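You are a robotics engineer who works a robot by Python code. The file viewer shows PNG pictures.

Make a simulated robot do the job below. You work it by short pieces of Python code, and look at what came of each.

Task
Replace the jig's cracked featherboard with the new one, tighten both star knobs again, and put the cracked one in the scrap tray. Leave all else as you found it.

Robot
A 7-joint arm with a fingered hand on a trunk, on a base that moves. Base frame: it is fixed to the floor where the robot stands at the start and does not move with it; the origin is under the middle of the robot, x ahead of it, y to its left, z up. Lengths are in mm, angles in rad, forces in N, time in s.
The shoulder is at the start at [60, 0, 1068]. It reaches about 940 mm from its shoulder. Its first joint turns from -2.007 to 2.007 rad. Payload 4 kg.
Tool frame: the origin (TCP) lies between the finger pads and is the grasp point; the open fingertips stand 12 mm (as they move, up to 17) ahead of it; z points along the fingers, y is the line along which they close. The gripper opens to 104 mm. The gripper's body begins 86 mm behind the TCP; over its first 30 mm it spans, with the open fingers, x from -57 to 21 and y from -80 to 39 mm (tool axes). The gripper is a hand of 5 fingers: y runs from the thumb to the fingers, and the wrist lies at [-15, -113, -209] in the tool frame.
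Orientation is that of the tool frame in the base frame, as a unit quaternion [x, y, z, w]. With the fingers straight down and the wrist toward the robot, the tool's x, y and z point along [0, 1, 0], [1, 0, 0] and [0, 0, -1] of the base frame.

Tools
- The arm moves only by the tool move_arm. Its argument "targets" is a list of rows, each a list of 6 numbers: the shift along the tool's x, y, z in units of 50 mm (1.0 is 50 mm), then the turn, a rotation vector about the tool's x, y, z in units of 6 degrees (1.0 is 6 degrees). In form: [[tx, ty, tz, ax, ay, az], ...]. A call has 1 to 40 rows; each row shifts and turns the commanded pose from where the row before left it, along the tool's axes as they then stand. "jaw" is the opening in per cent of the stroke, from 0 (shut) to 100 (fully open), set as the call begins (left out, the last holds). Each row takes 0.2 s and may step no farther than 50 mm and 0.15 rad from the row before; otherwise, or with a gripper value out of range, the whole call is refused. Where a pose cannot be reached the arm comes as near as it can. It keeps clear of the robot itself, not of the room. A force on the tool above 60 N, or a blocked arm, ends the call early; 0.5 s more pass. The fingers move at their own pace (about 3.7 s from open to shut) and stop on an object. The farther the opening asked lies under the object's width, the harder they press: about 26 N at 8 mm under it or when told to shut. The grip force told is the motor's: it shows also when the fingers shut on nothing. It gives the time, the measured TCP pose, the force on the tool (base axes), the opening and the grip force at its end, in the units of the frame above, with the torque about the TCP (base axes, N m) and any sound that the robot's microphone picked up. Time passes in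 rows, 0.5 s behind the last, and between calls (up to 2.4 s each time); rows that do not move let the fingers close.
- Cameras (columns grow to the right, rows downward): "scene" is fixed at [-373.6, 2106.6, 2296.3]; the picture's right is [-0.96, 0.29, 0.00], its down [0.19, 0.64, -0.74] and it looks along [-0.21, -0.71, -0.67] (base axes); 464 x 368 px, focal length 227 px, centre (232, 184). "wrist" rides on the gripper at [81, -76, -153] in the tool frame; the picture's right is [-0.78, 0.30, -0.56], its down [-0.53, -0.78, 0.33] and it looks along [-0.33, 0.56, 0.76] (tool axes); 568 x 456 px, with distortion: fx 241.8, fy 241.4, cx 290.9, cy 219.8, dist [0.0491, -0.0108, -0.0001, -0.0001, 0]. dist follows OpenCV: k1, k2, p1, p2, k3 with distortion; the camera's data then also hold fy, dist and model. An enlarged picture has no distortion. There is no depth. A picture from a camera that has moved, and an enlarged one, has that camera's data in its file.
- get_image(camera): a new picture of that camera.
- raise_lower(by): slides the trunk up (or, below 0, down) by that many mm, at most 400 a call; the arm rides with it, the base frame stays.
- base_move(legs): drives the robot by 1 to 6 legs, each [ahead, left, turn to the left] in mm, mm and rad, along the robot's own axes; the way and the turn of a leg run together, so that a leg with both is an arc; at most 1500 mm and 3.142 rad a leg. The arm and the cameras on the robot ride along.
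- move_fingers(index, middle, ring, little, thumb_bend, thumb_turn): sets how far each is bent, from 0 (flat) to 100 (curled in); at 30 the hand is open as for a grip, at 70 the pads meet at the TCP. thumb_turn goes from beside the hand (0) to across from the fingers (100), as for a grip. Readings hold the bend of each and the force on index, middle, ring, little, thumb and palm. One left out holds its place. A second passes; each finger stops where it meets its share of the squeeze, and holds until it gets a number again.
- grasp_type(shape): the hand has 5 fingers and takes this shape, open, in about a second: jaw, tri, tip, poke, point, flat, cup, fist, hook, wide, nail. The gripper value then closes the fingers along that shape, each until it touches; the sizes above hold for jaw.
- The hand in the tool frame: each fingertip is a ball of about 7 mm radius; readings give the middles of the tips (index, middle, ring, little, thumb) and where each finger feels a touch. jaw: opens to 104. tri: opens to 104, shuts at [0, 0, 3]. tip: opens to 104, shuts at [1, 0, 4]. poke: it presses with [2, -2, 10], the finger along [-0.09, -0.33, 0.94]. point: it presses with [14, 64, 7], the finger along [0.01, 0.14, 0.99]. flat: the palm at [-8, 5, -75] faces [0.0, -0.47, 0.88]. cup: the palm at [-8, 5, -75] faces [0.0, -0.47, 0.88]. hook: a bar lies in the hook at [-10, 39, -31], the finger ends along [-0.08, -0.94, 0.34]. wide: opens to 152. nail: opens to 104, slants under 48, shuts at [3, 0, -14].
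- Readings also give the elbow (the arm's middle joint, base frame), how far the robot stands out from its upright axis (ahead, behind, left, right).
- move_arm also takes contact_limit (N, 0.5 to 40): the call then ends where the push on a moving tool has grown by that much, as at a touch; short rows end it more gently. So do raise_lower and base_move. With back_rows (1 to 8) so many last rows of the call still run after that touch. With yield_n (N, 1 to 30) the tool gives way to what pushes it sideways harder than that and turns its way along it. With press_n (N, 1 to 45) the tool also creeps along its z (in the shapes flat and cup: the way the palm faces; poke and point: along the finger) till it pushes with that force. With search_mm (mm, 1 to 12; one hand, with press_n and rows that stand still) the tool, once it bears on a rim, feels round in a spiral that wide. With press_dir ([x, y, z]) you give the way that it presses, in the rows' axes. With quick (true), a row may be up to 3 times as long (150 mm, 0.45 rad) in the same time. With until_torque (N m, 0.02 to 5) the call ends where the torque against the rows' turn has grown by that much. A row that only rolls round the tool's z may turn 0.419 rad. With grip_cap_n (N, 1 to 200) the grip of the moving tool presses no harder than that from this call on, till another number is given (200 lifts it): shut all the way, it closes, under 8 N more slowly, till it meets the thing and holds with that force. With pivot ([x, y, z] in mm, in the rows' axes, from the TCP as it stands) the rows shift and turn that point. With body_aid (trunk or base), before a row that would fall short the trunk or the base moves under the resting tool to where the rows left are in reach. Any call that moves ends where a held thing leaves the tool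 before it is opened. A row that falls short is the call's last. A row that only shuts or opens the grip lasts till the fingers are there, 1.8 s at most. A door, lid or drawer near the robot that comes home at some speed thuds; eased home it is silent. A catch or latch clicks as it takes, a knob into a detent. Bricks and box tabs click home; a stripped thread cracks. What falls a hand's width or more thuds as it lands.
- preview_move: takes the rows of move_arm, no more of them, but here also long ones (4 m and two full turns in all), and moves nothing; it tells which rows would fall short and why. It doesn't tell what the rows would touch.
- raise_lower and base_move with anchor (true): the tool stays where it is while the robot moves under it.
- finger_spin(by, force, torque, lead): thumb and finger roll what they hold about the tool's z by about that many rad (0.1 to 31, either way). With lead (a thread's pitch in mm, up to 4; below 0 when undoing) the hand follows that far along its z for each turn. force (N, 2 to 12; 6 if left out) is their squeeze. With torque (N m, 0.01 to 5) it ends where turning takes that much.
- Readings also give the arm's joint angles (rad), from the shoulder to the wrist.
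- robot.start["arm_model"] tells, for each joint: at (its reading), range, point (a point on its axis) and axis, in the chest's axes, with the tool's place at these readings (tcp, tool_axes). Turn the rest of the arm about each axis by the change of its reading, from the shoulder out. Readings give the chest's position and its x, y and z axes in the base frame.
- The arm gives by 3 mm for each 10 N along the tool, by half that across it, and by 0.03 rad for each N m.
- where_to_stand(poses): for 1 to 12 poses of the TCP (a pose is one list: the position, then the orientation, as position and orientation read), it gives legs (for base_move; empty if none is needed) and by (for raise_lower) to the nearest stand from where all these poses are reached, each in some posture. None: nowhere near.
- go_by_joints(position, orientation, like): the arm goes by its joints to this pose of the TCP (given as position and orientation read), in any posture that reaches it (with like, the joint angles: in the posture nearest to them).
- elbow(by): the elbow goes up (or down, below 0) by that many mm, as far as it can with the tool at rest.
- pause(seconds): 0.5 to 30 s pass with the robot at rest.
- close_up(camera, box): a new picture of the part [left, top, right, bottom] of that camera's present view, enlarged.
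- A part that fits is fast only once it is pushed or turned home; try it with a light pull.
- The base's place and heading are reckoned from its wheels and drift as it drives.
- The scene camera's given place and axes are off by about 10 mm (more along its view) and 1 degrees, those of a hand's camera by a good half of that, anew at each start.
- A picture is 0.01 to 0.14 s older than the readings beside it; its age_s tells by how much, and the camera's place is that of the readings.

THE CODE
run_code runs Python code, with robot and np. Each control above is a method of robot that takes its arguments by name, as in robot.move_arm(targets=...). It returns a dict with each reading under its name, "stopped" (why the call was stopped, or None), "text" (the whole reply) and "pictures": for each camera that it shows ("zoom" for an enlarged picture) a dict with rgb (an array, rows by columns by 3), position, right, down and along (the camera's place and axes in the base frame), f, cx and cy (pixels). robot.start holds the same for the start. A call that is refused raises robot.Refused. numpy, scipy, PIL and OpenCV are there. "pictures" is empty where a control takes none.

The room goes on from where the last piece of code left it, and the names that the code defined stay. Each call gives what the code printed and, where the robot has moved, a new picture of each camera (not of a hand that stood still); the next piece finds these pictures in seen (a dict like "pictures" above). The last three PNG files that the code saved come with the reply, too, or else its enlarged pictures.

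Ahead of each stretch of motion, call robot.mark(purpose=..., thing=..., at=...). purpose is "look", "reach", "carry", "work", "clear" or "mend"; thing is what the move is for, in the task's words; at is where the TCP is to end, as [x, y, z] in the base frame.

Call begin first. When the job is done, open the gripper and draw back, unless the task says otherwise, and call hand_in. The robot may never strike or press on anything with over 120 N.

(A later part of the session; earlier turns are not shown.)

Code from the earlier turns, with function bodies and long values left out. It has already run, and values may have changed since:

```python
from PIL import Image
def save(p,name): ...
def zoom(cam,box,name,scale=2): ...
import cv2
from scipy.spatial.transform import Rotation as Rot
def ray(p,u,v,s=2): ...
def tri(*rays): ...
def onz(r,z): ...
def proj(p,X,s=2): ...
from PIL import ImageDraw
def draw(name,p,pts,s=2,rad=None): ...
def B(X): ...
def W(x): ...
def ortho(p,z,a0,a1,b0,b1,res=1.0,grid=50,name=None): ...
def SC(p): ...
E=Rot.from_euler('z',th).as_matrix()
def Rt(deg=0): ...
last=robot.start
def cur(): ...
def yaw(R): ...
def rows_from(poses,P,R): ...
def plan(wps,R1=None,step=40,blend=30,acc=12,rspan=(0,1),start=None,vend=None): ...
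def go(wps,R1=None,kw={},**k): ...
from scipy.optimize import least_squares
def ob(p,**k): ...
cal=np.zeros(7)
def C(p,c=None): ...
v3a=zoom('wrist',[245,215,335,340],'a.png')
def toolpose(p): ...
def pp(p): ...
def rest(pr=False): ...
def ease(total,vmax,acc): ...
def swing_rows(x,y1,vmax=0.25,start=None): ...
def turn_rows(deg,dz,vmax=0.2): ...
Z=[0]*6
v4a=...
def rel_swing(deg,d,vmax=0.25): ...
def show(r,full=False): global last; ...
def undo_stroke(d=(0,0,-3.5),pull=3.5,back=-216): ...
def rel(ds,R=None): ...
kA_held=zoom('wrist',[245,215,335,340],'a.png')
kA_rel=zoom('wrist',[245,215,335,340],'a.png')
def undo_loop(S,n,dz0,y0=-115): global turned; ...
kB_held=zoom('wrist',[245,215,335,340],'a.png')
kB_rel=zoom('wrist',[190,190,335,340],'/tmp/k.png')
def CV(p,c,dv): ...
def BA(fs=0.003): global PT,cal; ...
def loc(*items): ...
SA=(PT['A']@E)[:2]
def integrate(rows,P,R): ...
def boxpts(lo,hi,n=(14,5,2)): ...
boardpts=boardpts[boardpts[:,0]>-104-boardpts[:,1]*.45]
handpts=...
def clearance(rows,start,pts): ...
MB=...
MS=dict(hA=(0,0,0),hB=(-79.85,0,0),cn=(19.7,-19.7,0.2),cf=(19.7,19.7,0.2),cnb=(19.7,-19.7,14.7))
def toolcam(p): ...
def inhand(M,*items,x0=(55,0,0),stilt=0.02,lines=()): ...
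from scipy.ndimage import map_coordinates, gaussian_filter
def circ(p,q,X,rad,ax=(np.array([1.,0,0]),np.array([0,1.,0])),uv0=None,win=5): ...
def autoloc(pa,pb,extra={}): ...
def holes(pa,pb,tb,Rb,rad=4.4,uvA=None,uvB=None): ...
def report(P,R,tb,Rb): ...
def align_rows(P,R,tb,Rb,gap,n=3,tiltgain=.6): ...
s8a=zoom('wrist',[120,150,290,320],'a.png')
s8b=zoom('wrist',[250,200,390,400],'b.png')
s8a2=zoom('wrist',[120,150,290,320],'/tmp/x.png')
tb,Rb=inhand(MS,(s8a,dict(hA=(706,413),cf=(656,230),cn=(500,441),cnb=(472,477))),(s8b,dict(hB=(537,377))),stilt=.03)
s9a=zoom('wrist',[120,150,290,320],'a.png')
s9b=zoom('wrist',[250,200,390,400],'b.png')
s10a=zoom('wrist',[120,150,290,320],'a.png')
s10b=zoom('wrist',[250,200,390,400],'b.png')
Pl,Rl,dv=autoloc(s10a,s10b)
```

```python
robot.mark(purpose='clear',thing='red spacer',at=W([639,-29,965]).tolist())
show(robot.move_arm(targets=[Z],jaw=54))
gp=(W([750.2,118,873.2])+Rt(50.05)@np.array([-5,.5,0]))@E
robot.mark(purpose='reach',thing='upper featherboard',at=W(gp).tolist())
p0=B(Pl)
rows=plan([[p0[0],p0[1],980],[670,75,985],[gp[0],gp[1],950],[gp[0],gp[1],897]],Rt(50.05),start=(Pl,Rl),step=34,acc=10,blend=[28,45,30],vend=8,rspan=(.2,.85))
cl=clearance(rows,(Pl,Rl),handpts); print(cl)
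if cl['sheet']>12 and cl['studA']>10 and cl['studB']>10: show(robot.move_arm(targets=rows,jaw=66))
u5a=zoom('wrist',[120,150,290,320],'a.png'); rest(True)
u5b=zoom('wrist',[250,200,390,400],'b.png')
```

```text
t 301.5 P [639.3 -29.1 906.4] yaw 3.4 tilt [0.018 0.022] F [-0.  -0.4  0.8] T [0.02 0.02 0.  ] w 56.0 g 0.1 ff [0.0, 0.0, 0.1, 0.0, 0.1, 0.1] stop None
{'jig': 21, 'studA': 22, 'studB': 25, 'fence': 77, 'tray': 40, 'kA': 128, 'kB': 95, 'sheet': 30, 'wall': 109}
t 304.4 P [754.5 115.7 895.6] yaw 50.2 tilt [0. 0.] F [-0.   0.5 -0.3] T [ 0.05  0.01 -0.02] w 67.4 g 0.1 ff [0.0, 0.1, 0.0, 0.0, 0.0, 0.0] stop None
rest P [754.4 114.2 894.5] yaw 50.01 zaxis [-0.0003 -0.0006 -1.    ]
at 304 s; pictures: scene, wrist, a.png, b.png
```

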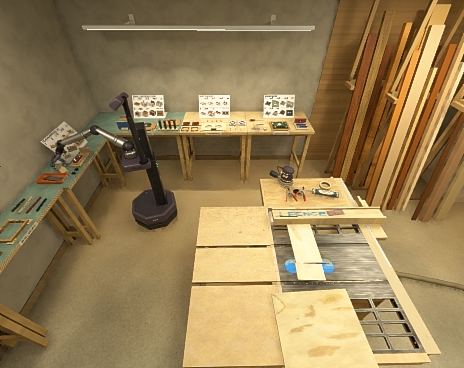

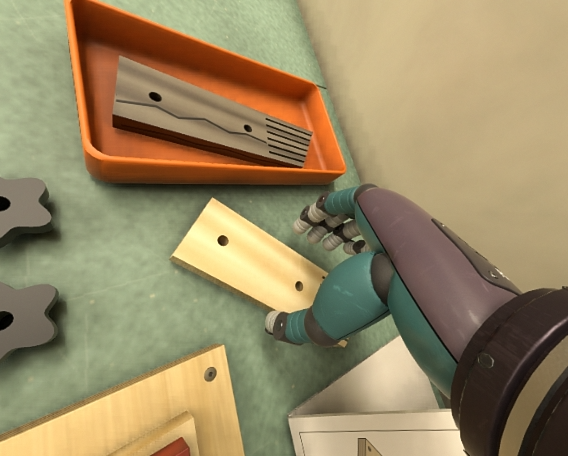

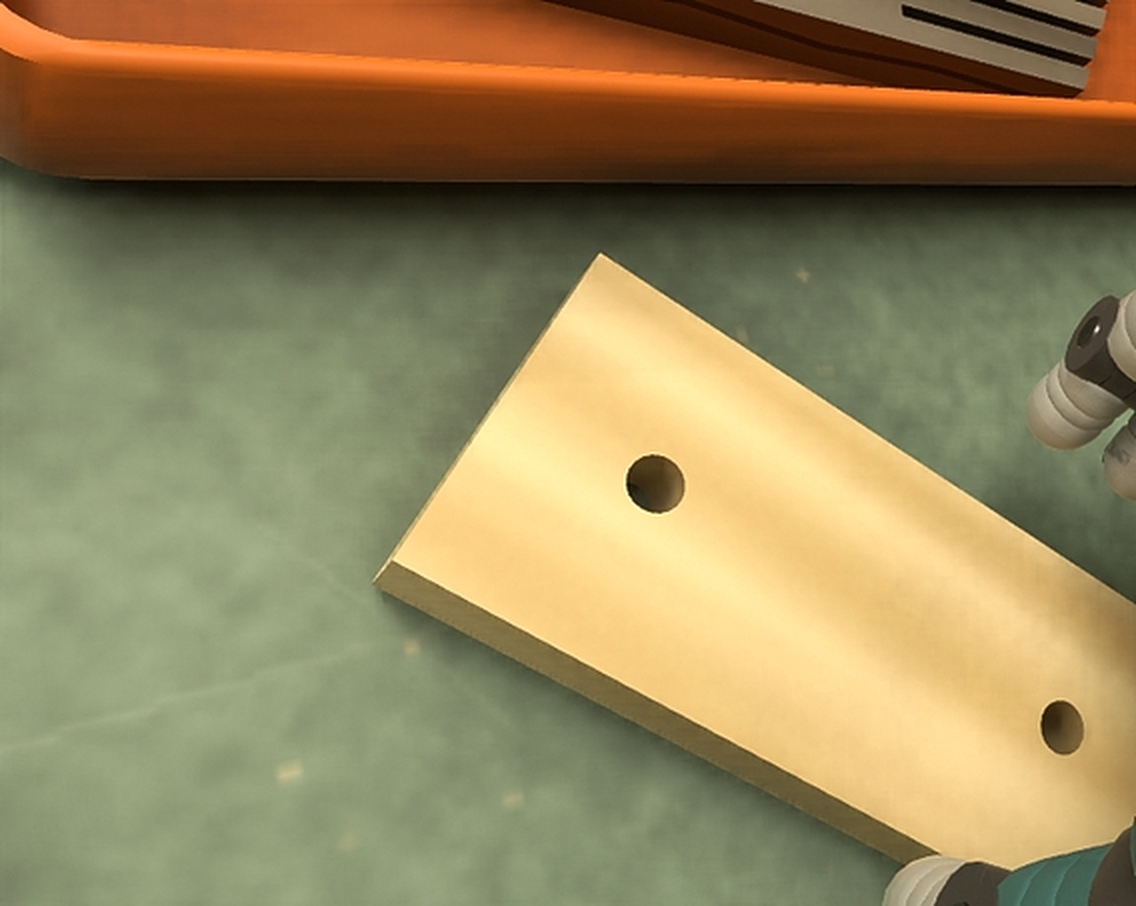

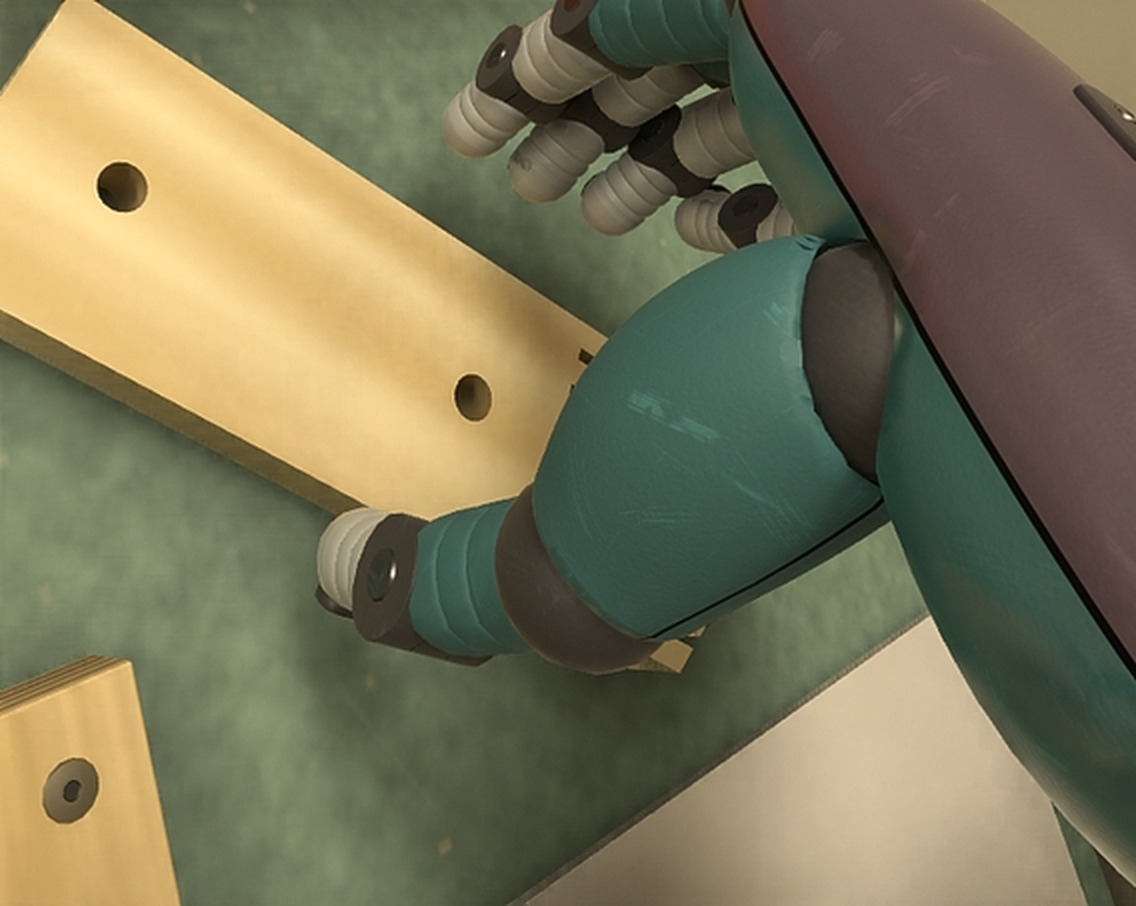

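```python
tb,Rb=inhand(MB,(u5a,dict(hA=(655.5,484),hB=(1062.5,727),cf=(601,252),cn=(393,558),cnb=(373,581))),(u5b,dict(hB=(473,397),tn=(681,672))),stilt=.004,x0=(55,0,18))
Pn,Rn=toolpose(u5a)
gp=(Pn+Rn@(tb+Rb@np.array([-57.5,0,1.8])))@E; print(gp,B(Pn))
go([[gp[0],gp[1],max(gp[2],871.5)]],None,start=(Pn,Rn),step=6,acc=4,vend=2.5)
show(robot.move_arm(targets=[Z],jaw=43,grip_cap_n=20)); print(last['fingertips'])
u6b=zoom('wrist',[250,200,390,400],'c.png')
HV=np.array([639.5,SA[1]-57.5])
robot.mark(purpose='carry',thing='upper featherboard',at=W([*HV,921.5]).tolist())
if min(last['finger forces'][0],last['finger forces'][4])>3:
    Pr,Rr=rest(); st_=((Pr+cur()[0])/2,Rr); p0=B(st_[0])
    rows=plan([[p0[0],p0[1],950],[655,95,985],[*HV,982],[*HV,966]],Rt(0.8),start=st_,step=28,acc=8,blend=[40,50,16],rspan=(.2,.8),vend=6)
    cl=clearance(rows,st_,np.vstack([boardpts+[3,0,0],handpts])); print(cl,len(rows))
    if cl['sheet']>=6 and cl['tray']>12 and cl['studA']>5: show(robot.move_arm(targets=rows))
u7a=zoom('wrist',[120,150,290,320],'a.png'); rest(True)
u7b=zoom('wrist',[250,200,390,400],'b.png')
```

```text
in hand [58.04 -0.05 20.63] rot deg [-0.05 -0.15  0.9 ] sd [0.07 0.13 0.33] [0.2  0.15 0.07] res [ 0.7 -1.4 -0.1 -0.1 -0.2  0.4  0.3 -0.1 -0.5  1.   0.4 -0.2 -0.7  0.4 -0.2 -0.6]
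[753.39426538 113.77585833 872.18462066] [754.4 114.2 894.5]
t 305.9 P [754.2 114.8 874.3] yaw 50.1 tilt [-0.002  0.   ] F [-0.4 -0.  -0.7] T [-0.    0.01 -0.01] w 67.4 g 0.0 ff [0.0, 0.0, 0.0, 0.0, 0.0, 0.0] stop None
t 307.4 P [754.5 114.8 874. ] yaw 50.1 tilt [-0.002  0.   ] F [-0.  -0.   0.2] T [ 0.03  0.02 -0.01] w 47.7 g 13.1 ff [9.1, 4.6, 2.4, 0.0, 16.1, 0.1] stop None
      touch [[5.9, 27.7, 4.3], [-11.4, 27.0, 3.5], [-26.5, 26.0, -0.1], None, [1.2, -28.1, 3.3]]
[[6.1, 32.5, 4.5], [-11.8, 32.5, 4.2], [-27.6, 31.7, -0.2], [-43.4, 28.9, -12.0], [0.3, -32.8, 3.2]]
{'jig': 19, 'studA': 7, 'studB': 7, 'fence': 22, 'tray': 20, 'kA': 58, 'kB': 54, 'sheet': 14, 'wall': 81} 15
t 311.0 P [640.8 -27.8 967.1] yaw 1.0 tilt [0.003 0.   ] F [-0.8 -0.2 -1.7] T [0.04 0.   0.02] w 48.8 g 13.2 ff [6.7, 3.8, 2.4, 0.1, 12.8, 0.0] stop None
      touch [[6.0, 27.8, 4.1], [-11.1, 26.7, 2.9], [-28.1, 26.3, 0.3], None, [0.6, -29.4, 3.8]]
rest P [641.  -27.8 966. ] yaw 0.78 zaxis [ 0.0018 -0.001  -1.    ]
at 311 s; pictures: scene, wrist, c.png, a.png, b.png
```

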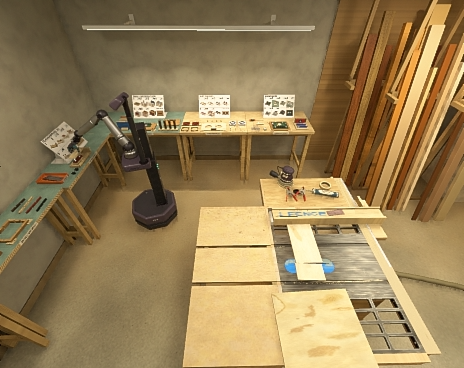

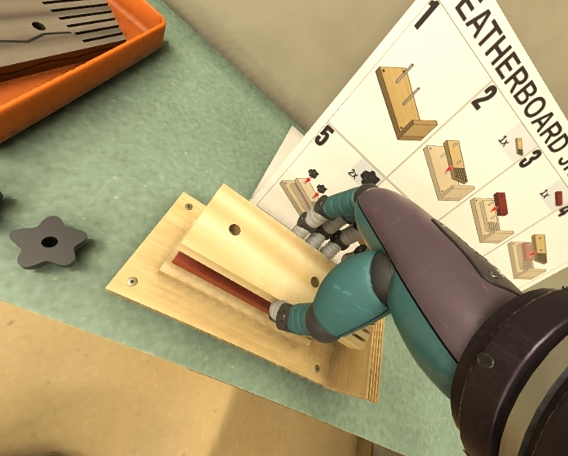

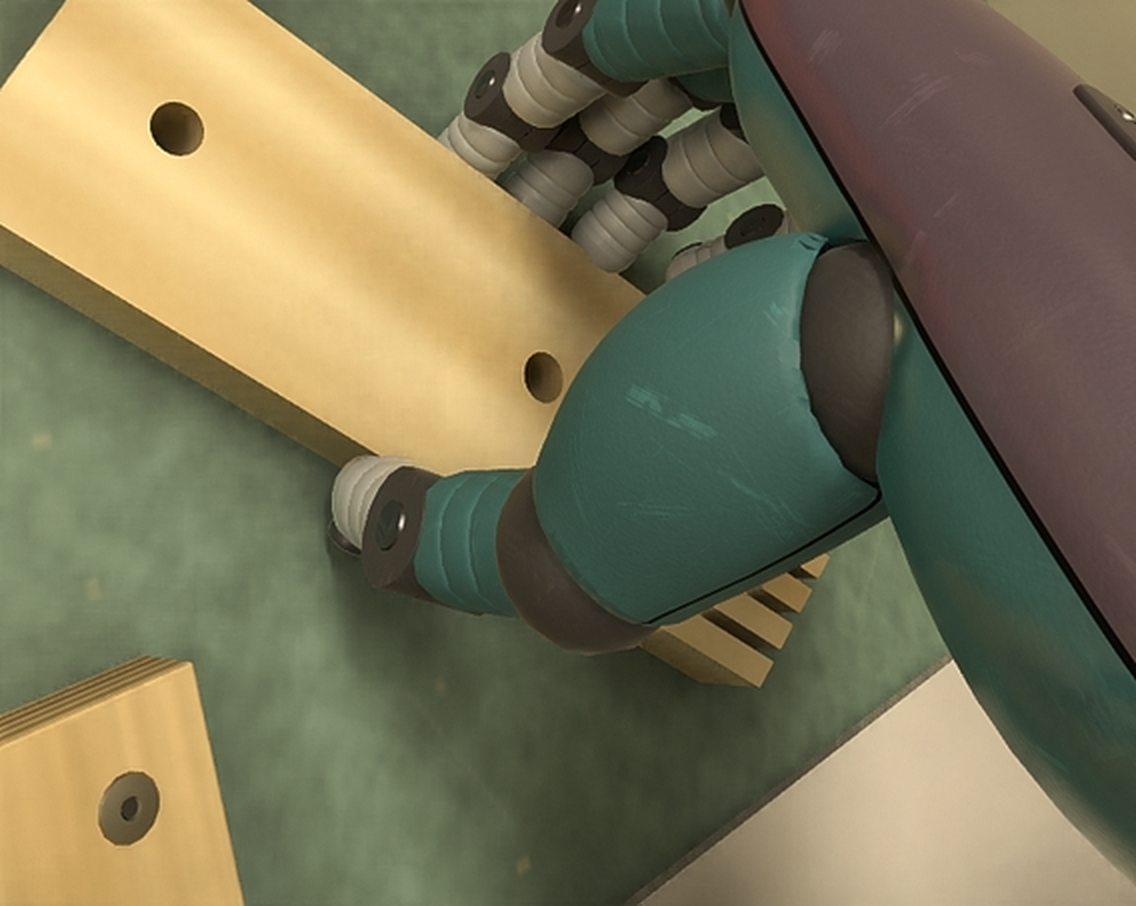

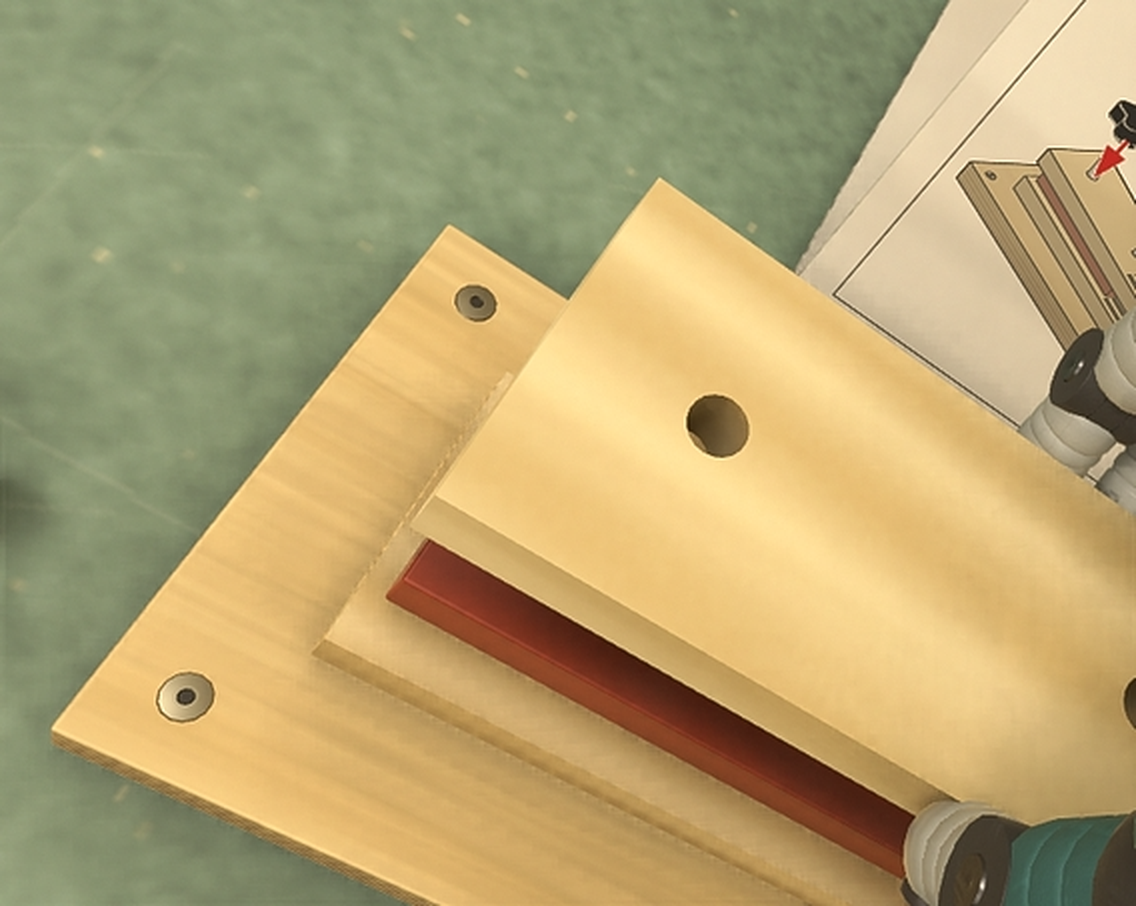

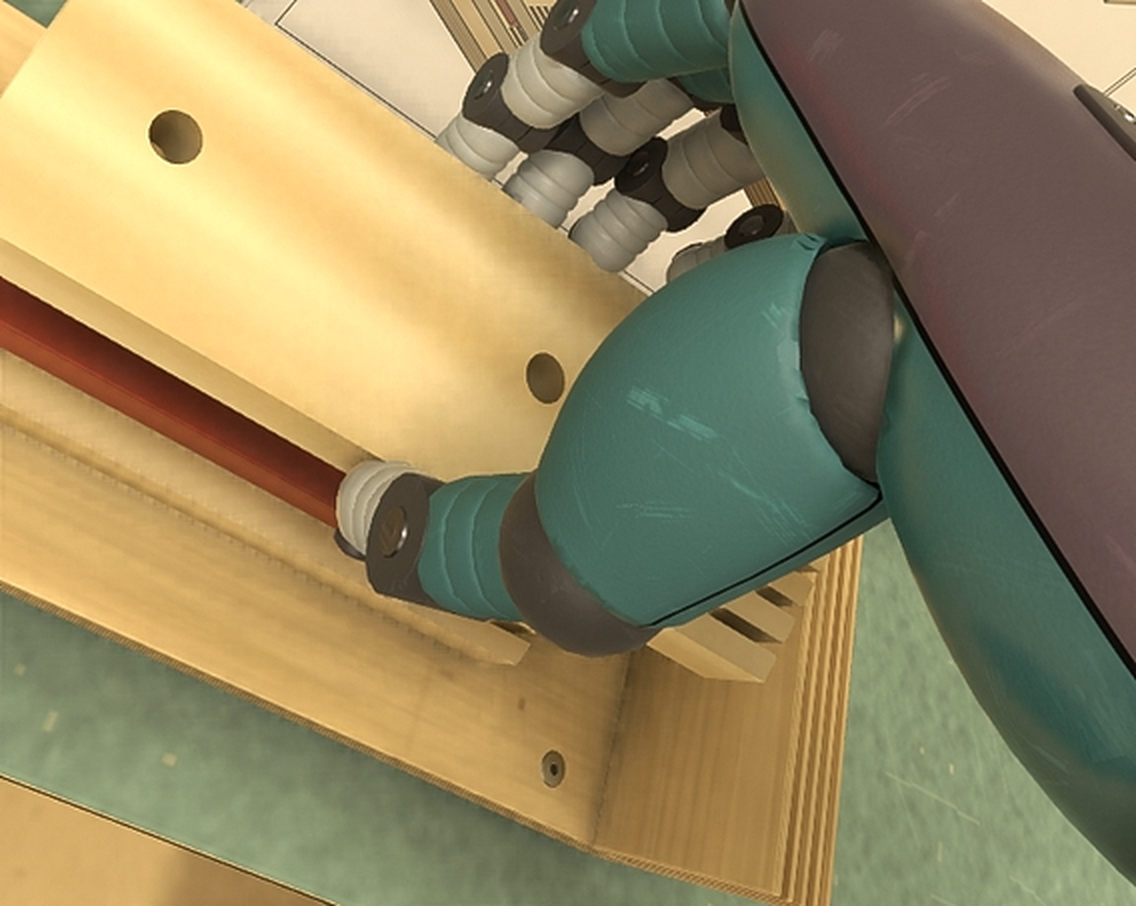

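```python
Pl,Rl,dv=autoloc(u7a,u7b,dict(shc=(833,295),baseFL=(52,731)))
cA,cB=holes(u7a,u7b,np.array([58,1,-2.]),np.eye(3),uvA=(717,426),uvB=(546,377))
tb,Rb=inhand(MB,(u7a,dict(hA=cA,cf=(660,177),cn=(434,496),cnb=(409,527))),(u7b,dict(tn=(763,683),hB=cB)),stilt=.015)
e=report(Pl,Rl,tb,Rb)
show(robot.move_arm(targets=align_rows(Pl,Rl,tb,Rb,3.0)))
u8a=zoom('wrist',[120,150,290,320],'a.png'); u8b=zoom('wrist',[250,200,390,400],'b.png')
Pl,Rl,dv=autoloc(u8a,u8b); holes(u8a,u8b,tb,Rb); e=report(Pl,Rl,tb,Rb)
```

```text
sFL [185.2 696.7] 3.96 0.15; sBL [475.5 302.8] 3.91 0.22; sFR [552.6 768.5] 3.92 0.34; 
loc P [640.19 -27.48 966.47] yaw 0.71 tilt [ 0.0015 -0.0011] res [-0.9  0.7  0.6 -0.   0.2 -0.6 -0.1  0.7 -0.1  0.4  0.4 -0.2 -0.3 -0.9  0.1  0.3]
holes (array([717.8227788 , 425.45285537]), np.float64(4.477220321981666), np.float64(0.2516891341937479)) (array([545.20984664, 377.77772995]), np.float64(4.531729300909707), np.float64(0.17084752620980442))
in hand [58.44  1.59 -2.14] rot deg [-0.37  0.02  1.87] sd [0.07 0.17 0.38] [0.4  0.22 0.08] res [-0.   0.8 -0.4  0.   0.4  0.  -0.3 -1.   0.2 -0.5  0.2  0.8 -0.4  0. ]
hole-stud [[2.31, 0.6, 8.5], [1.16, 0.61, 8.55]] part tilt [ 0.008  -0.0008] part yaw -1.16
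move [-1.41 -0.61 -5.53] [ 0.27  0.03 -0.83]
t 312.3 P [638.  -30.1 961.1] yaw 1.7 tilt [-0.007 -0.002] F [-1.2 -0.3 -0.6] T [0.   0.02 0.02] w 49.0 g 14.0 ff [6.7, 3.6, 2.2, 0.0, 12.6, 0.0] stop None
      touch [[7.3, 27.9, 4.0], [-9.6, 27.1, 3.7], [-28.5, 27.0, 1.1], None, [-0.3, -29.2, 2.6]]
sFL [197.4 659.5] 3.96 0.22; sBL [494.8 271.7] 3.9 0.24; sFR [562.2 761.3] 3.9 0.4; 
loc P [637.61 -28.6  960.6 ] yaw 1.60 tilt [-0.0084 -0.0019] res [ 0.4 -0.2  1.4 -0.2  0.1 -0.2 -0.1 -0.2 -0.1 -0.2  0.6  0.3]
holes (array([716.23122534, 422.92668414]), np.float64(4.490143076030859), np.float64(0.22913212628889496)) (array([543.52767234, 377.04870629]), np.float64(4.528132458153765), np.float64(0.18802086437264326))
hole-stud [[-1.29, -0.53, 2.59], [-1.2, -0.53, 2.7]] part tilt [-0.0019 -0.0014] part yaw -0.27
at 312 s; pictures: scene, wrist, a.png, b.png
```

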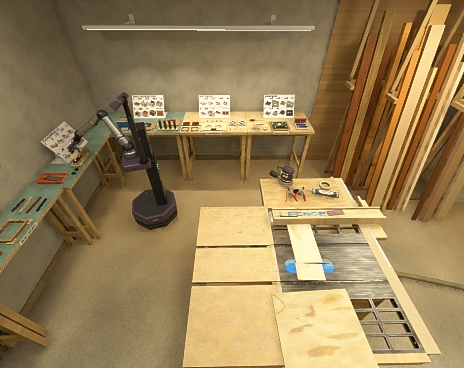

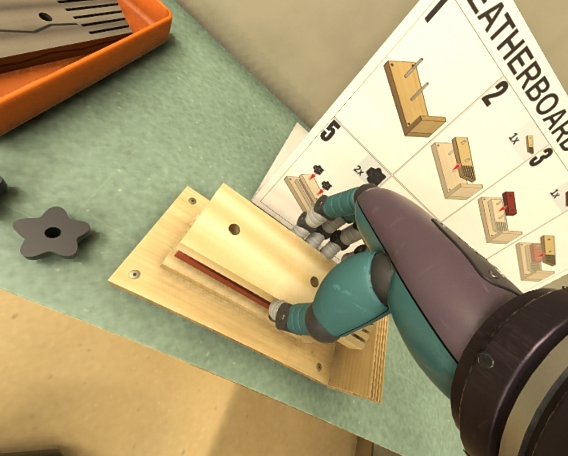

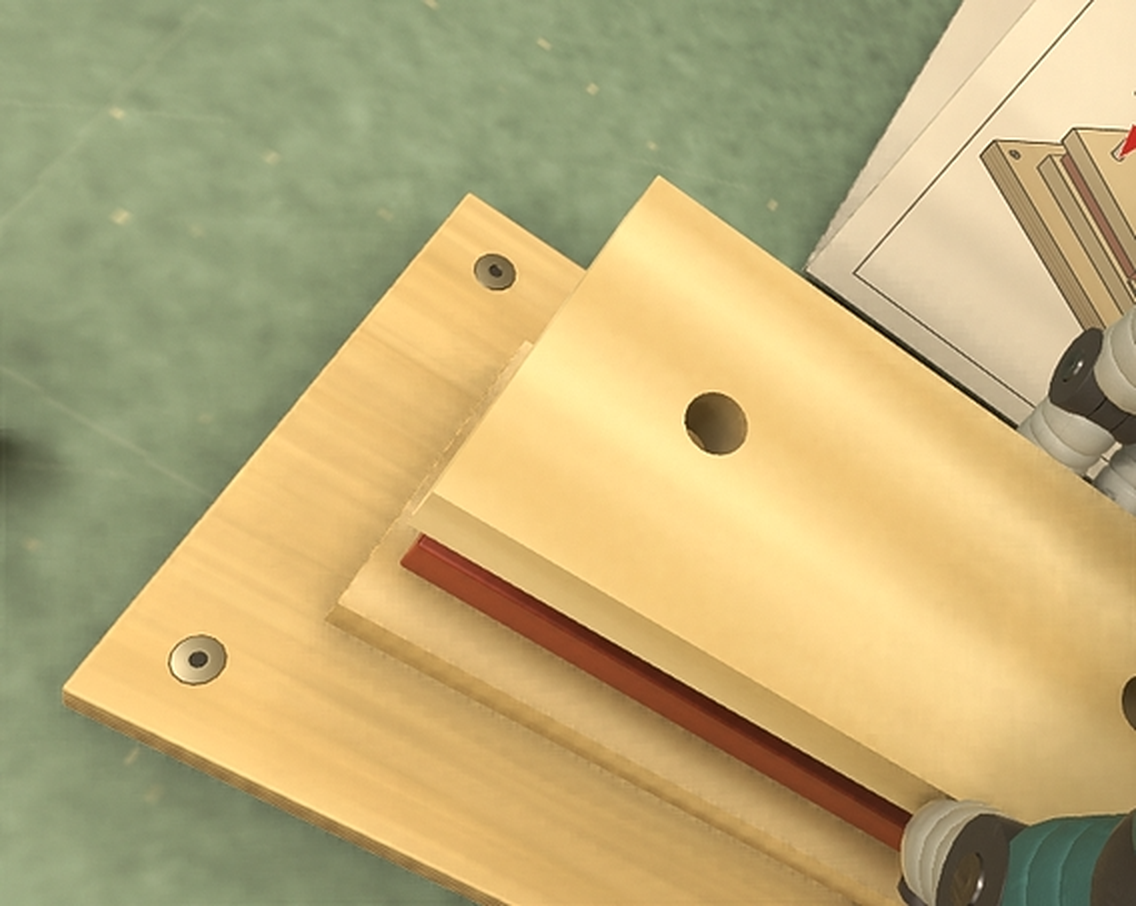

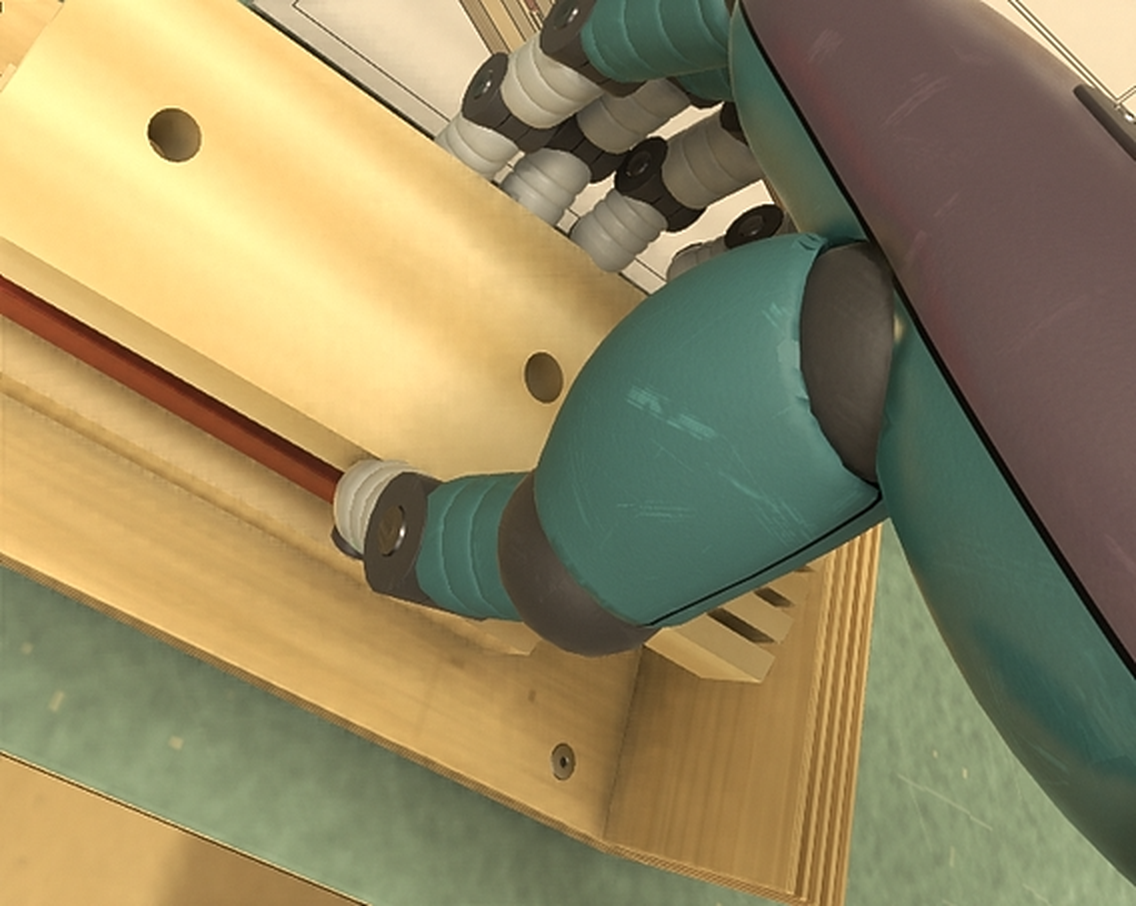

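```python
r=show(robot.move_arm(targets=rel([(1.2,.2,-.7),(0,0,-1),(0,0,-1.3),(0,0,-1.5),(0,0,-2),(0,0,-3)]+[(0,0,-5)]*5+[(0,0,-2.5)]+[(0,0,-1.5)]*5,Rl),contact_limit=5))
u9a=zoom('wrist',[120,150,290,320],'a.png'); u9b=zoom('wrist',[250,200,390,400],'b.png')
Pl,Rl,dv=autoloc(u9a,u9b); e=report(Pl,Rl,tb,Rb); print('seat at',908.35-945.2)
u9c=zoom('wrist',[0,180,110,280],'c.png')
```

```text
t 316.4 P [639.  -28.2 922. ] yaw 1.8 tilt [-0.005 -0.004] F [-0.3 -1.3  1.8] T [ 0.03 -0.03  0.04] w 49.0 g 14.0 ff [7.1, 3.7, 2.1, 0.0, 12.9, 0.1] stop stopped in row 17: the force on the tool changed by as much as was asked; the commanded pose now lies on the row's line, as far along as the tool got
      touch [[7.1, 27.7, 4.3], [-10.4, 27.1, 4.1], [-26.9, 26.0, 0.3], None, [0.2, -29.4, 3.8]]
      stopped in row 17 the force on the tool changed by as much as was asked; the commanded pose now lies on the row's line, as far along as the tool got
sFL [220.3 625.5] 3.96 0.26; sBL [553.6 192. ] 3.9 0.27; sFR [683.  794.6] 3.92 0.29; 
loc P [638.92 -27.59 921.07] yaw 1.63 tilt [-0.0041 -0.003 ] res [-0.2  0.1 -0.6  0.2 -0.1 -0.6  0.1 -0.2  0.1  0.1 -0.3  0.2]
hole-stud [[0.03, 0.48, -37.02], [0.16, 0.47, -36.81]] part tilt [ 0.0024 -0.0026] part yaw -0.24
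seat at -36.85000000000002
at 316 s; pictures: scene, wrist, a.png, b.png, c.png
```

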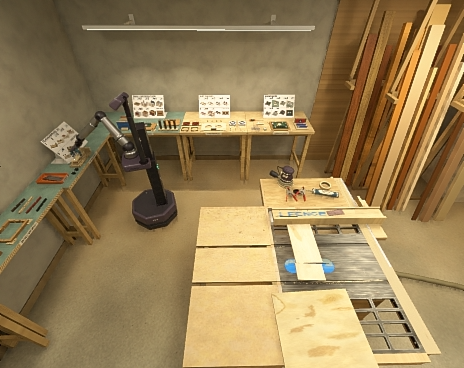

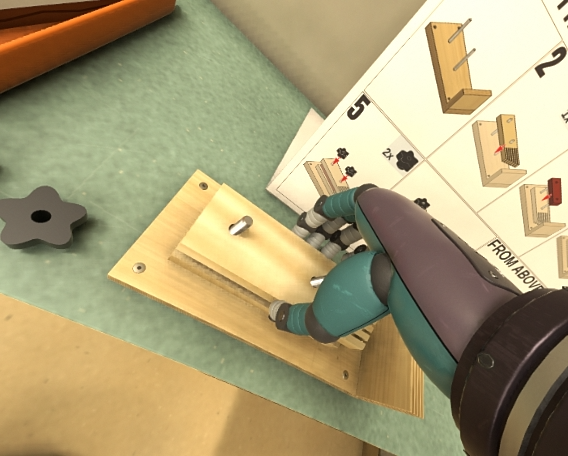

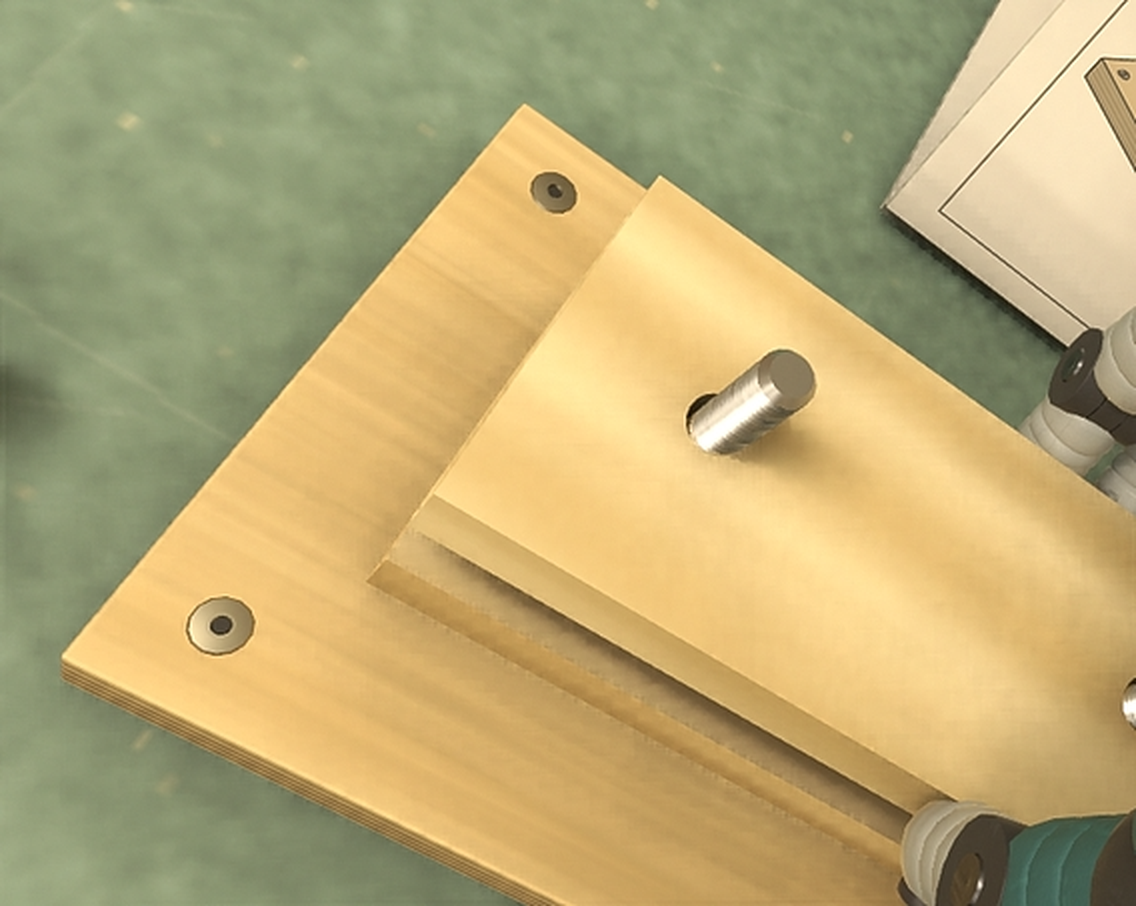

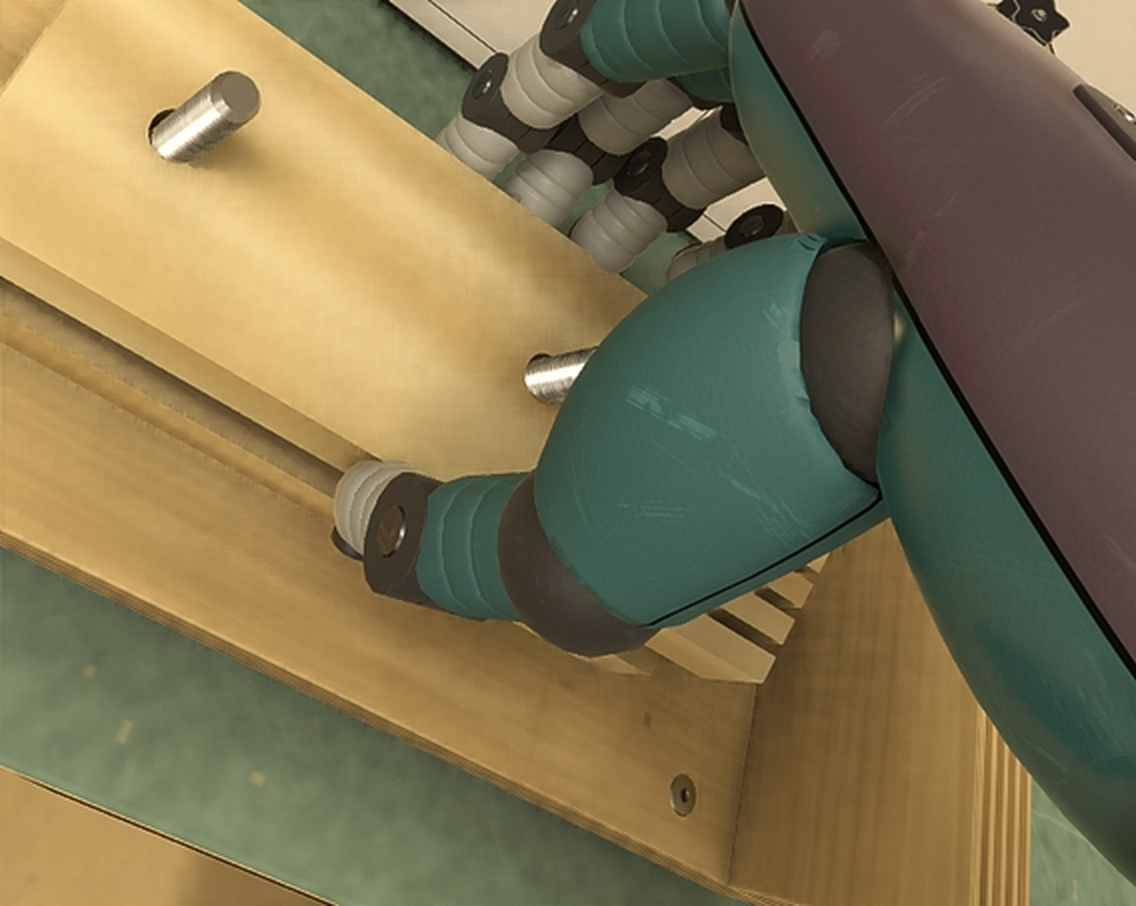

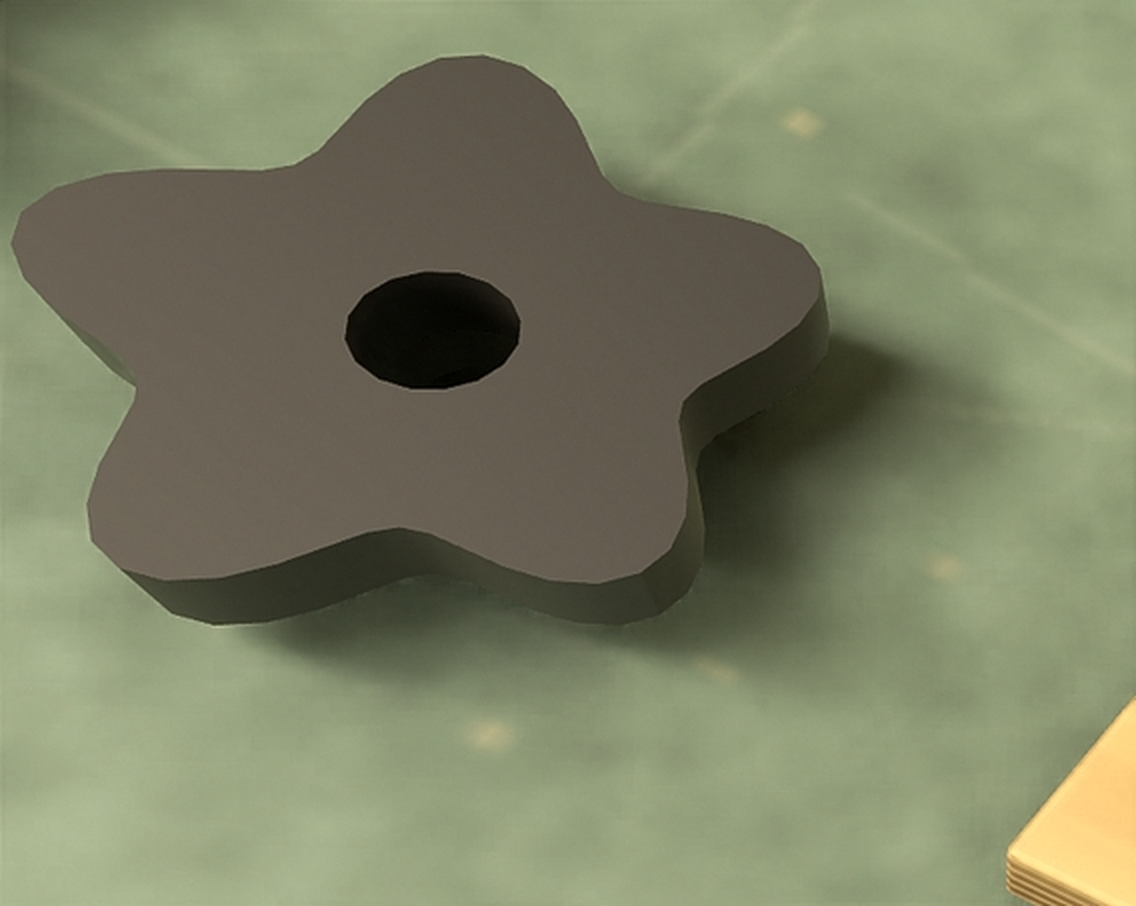

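```python
q=CV(u9c,cal,dv)
kb=tri(ray(q,433,330),ray(C(kB_rel),772,465)); print(B(kb[0]),kb[1])
zk=880.5; cB_=onz(ray(q,433,330),zk)@E; print(cB_)
raw=ortho(q,zk,cB_[0]-25,cB_[0]+25,cB_[1]-25,cB_[1]+25,0.08,10,'a.png')
g=gaussian_filter(raw.astype(float),(1,1,0)); m=((g[...,0]-g[...,1])>5)&(g[...,0]>80)
ang=np.radians(np.arange(0,360,1.)); rs=np.arange(8,24,.02)
rr=[]
for t in ang:
    v=map_coordinates(m.astype(float),[(25-rs*np.cos(t))/.08,(25-rs*np.sin(t))/.08],order=1); rr.append(rs[np.argmax(v<.5)])
rr=np.array(rr); F=np.fft.rfft(rr)/360
ph=-np.angle(F[5])/5
print('mean',F[0].real,'lobe at',np.degrees(ph),'ecc',2*abs(F[1]),2*abs(F[2]),[np.round(2*(F[k]*np.exp(1j*k*ph)),2) for k in(5,10,15,20)])
HC=[F[0].real]+[2*(F[k]*np.exp(1j*k*ph)).real for k in(5,10,15)]
def rstar(t): return sum(c*np.cos(5*k*t) for k,c in enumerate(HC))
```

```text
[598.1 129.5 878.9] [0.2, 0.2]
[597.65921047 128.86717248 880.5       ]
mean 17.30227777777758 lobe at 32.10229312924793 ecc 0.07216936031682272 0.021912099159889176 [np.complex128(3.39-0j), np.complex128(0.03+0.01j), np.complex128(-0.01-0j), np.complex128(-0.01j)]
at 316 s; pictures: a.png
```

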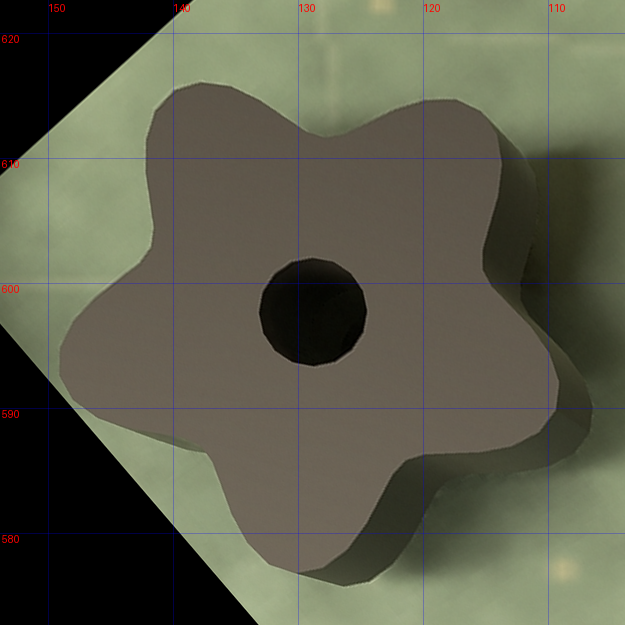

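```python
def projN(q,X):
    d=X-q['position']; z=d@q['along']
    return (np.stack([d@q['right']/z*q['f']+q['cx'],d@q['down']/z*q['f']+q['cy']],-1)+.5)*2-.5
KT=12.0
def knobfit(p,uv,z0=-4,phi0=0,name=None,freeT=False,q=None,verbose=True):
    """knob pose in the tool frame: centre of top face, z down, notch toward +y at phi=0"""
    q=toolcam(p); o,d=ray(q,*uv); c=o+d*(z0-o[2])/d[2]
    x=np.r_[c,0,0,np.radians(phi0),KT]
    img=gaussian_filter(np.asarray(p['rgb']).astype(float).mean(2),.5)
    ts=np.radians(np.arange(0,360,2.)); r=rstar(ts-np.radians(90+36)); O=np.stack([r*np.cos(ts),r*np.sin(ts),0*ts],-1)
    def pts(x,h): return x[:3]+(O+np.array([0,0,h*x[6]]))@Rot.from_rotvec(x[3:6]).as_matrix().T
    for w in (22,12,6,4,3):
        L=[projN(q,pts(x,h)) for h in np.linspace(0,1,25)]
        mask=np.zeros((906,1136),np.uint8)
        for l in L: cv2.fillPoly(mask,[np.round(l).astype(np.int32)],1)
        S=[]
        for h,l in((0,L[0]),(1,L[-1])):
            t=np.roll(l,-1,0)-np.roll(l,1,0); n=np.stack([t[:,1],-t[:,0]],-1); n/=np.linalg.norm(n,axis=1)[:,None]
            if ((l-l.mean(0))*n).sum()<0: n=-n
            for i in range(len(l)):
                a=np.round(l[i]+2.5*n[i]).astype(int)
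                if not(0<=a[0]<1136 and 0<=a[1]<906) or mask[a[1],a[0]]: continue
                s=np.linspace(-w-3,w+3,int(8*(w+3))+1); pp_=(l[i]+s[:,None]*n[i]+.5)/2-.5
                v=map_coordinates(img,[pp_[:,1],pp_[:,0]],order=1,mode='nearest'); g=np.gradient(gaussian_filter(v,2)); g[:12]=0;g[-12:]=0
                j=g.argmax()
                if j<12 or v[j+11]-v[j-11]<18 or v[j-11]>95: continue
                S.append((h,i,*(l[i]+s[j]*n[i]),*n[i]))
        S=np.array(S); hi=S[:,0].astype(int); ii=S[:,1].astype(int)
        def res(x):
            l=np.stack([projN(q,pts(x,0)),projN(q,pts(x,1))])[hi,ii]
            return np.r_[((l-S[:,2:4])*S[:,4:6]).sum(1),(projN(q,x[:3])-uv)*.7,x[3:5]/.1,(x[6]-KT)/(3 if freeT else .01)]
        s=least_squares(res,x,loss='cauchy',f_scale=max(w/6,.7),x_scale=[1,1,1,.02,.02,.02,1]); x=s.x
    if verbose: print('knob',x[:3].round(2),'rot',np.degrees(x[3:6]).round(2),'T',x[6].round(2),'n',len(S),'med',np.median(abs(s.fun)).round(2))
    if name:
        im=Image.fromarray(np.asarray(p['rgb']).astype(np.uint8)).resize((1136,906),Image.LANCZOS); dr=ImageDraw.Draw(im)
        for h,col in((0,(255,0,0)),(1,(0,255,255))):
            for u,v in projN(q,pts(x,h)): dr.point((u,v),fill=col)
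        im.save(name)
    return x[:3],Rot.from_rotvec(x[3:6]).as_matrix()
for p,uv,z0,ph0 in [(v3a,(614,389),-6,0),(v4a,(631,393),-4,0),(kB_rel,(772,465),-4,0),(kA_rel,(655,383),-7,-5),(kB_held,(615,373),-3,0),(kA_held,(656,384),-7,-5),(kB_rel,(400,231),-4,-5)]:
    t,R=knobfit(p,uv,z0,ph0,'a.png',freeT=True); P,Rr=toolpose(p); print('    ',B(P+Rr@t),'yaw %.1f'%yaw(Rr@R))
```

```text
knob [ 3.39 -2.33 -8.94] rot [ 0.42 -0.05  0.35] T 12.02 n 155 med 0.26
     [639.7  31.1 943.6] yaw -54.3
knob [-0.3  -0.48 -6.35] rot [-0.18 -0.22 -0.13] T 11.96 n 151 med 0.27
     [639.9  30.6 945. ] yaw -115.0
knob [ 2.24  0.36 -6.14] rot [-0.12  0.25  3.99] T 11.97 n 136 med 0.25
     [596.8 131.3 882. ] yaw -3.9
knob [-1.11  0.5  -9.3 ] rot [-0.01 -0.   -3.66] T 12.11 n 145 med 0.27
     [599.  188.4 882.8] yaw 3.7
knob [ 2.11  0.86 -5.77] rot [ 1.07 -1.    3.02] T 11.95 n 154 med 0.31
     [635.6 -48.6 974.9] yaw 80.0
knob [-1.1   0.45 -9.33] rot [ 0.4   0.07 -4.57] T 11.96 n 154 med 0.26
     [639.   31.9 980.9] yaw 105.3
knob [59.47  0.86 -6.35] rot [-0.37  0.28 -3.52] T 12.02 n 148 med 0.29
     [597.2 188.5 881.9] yaw 3.6
at 316 s; pictures: a.png
```

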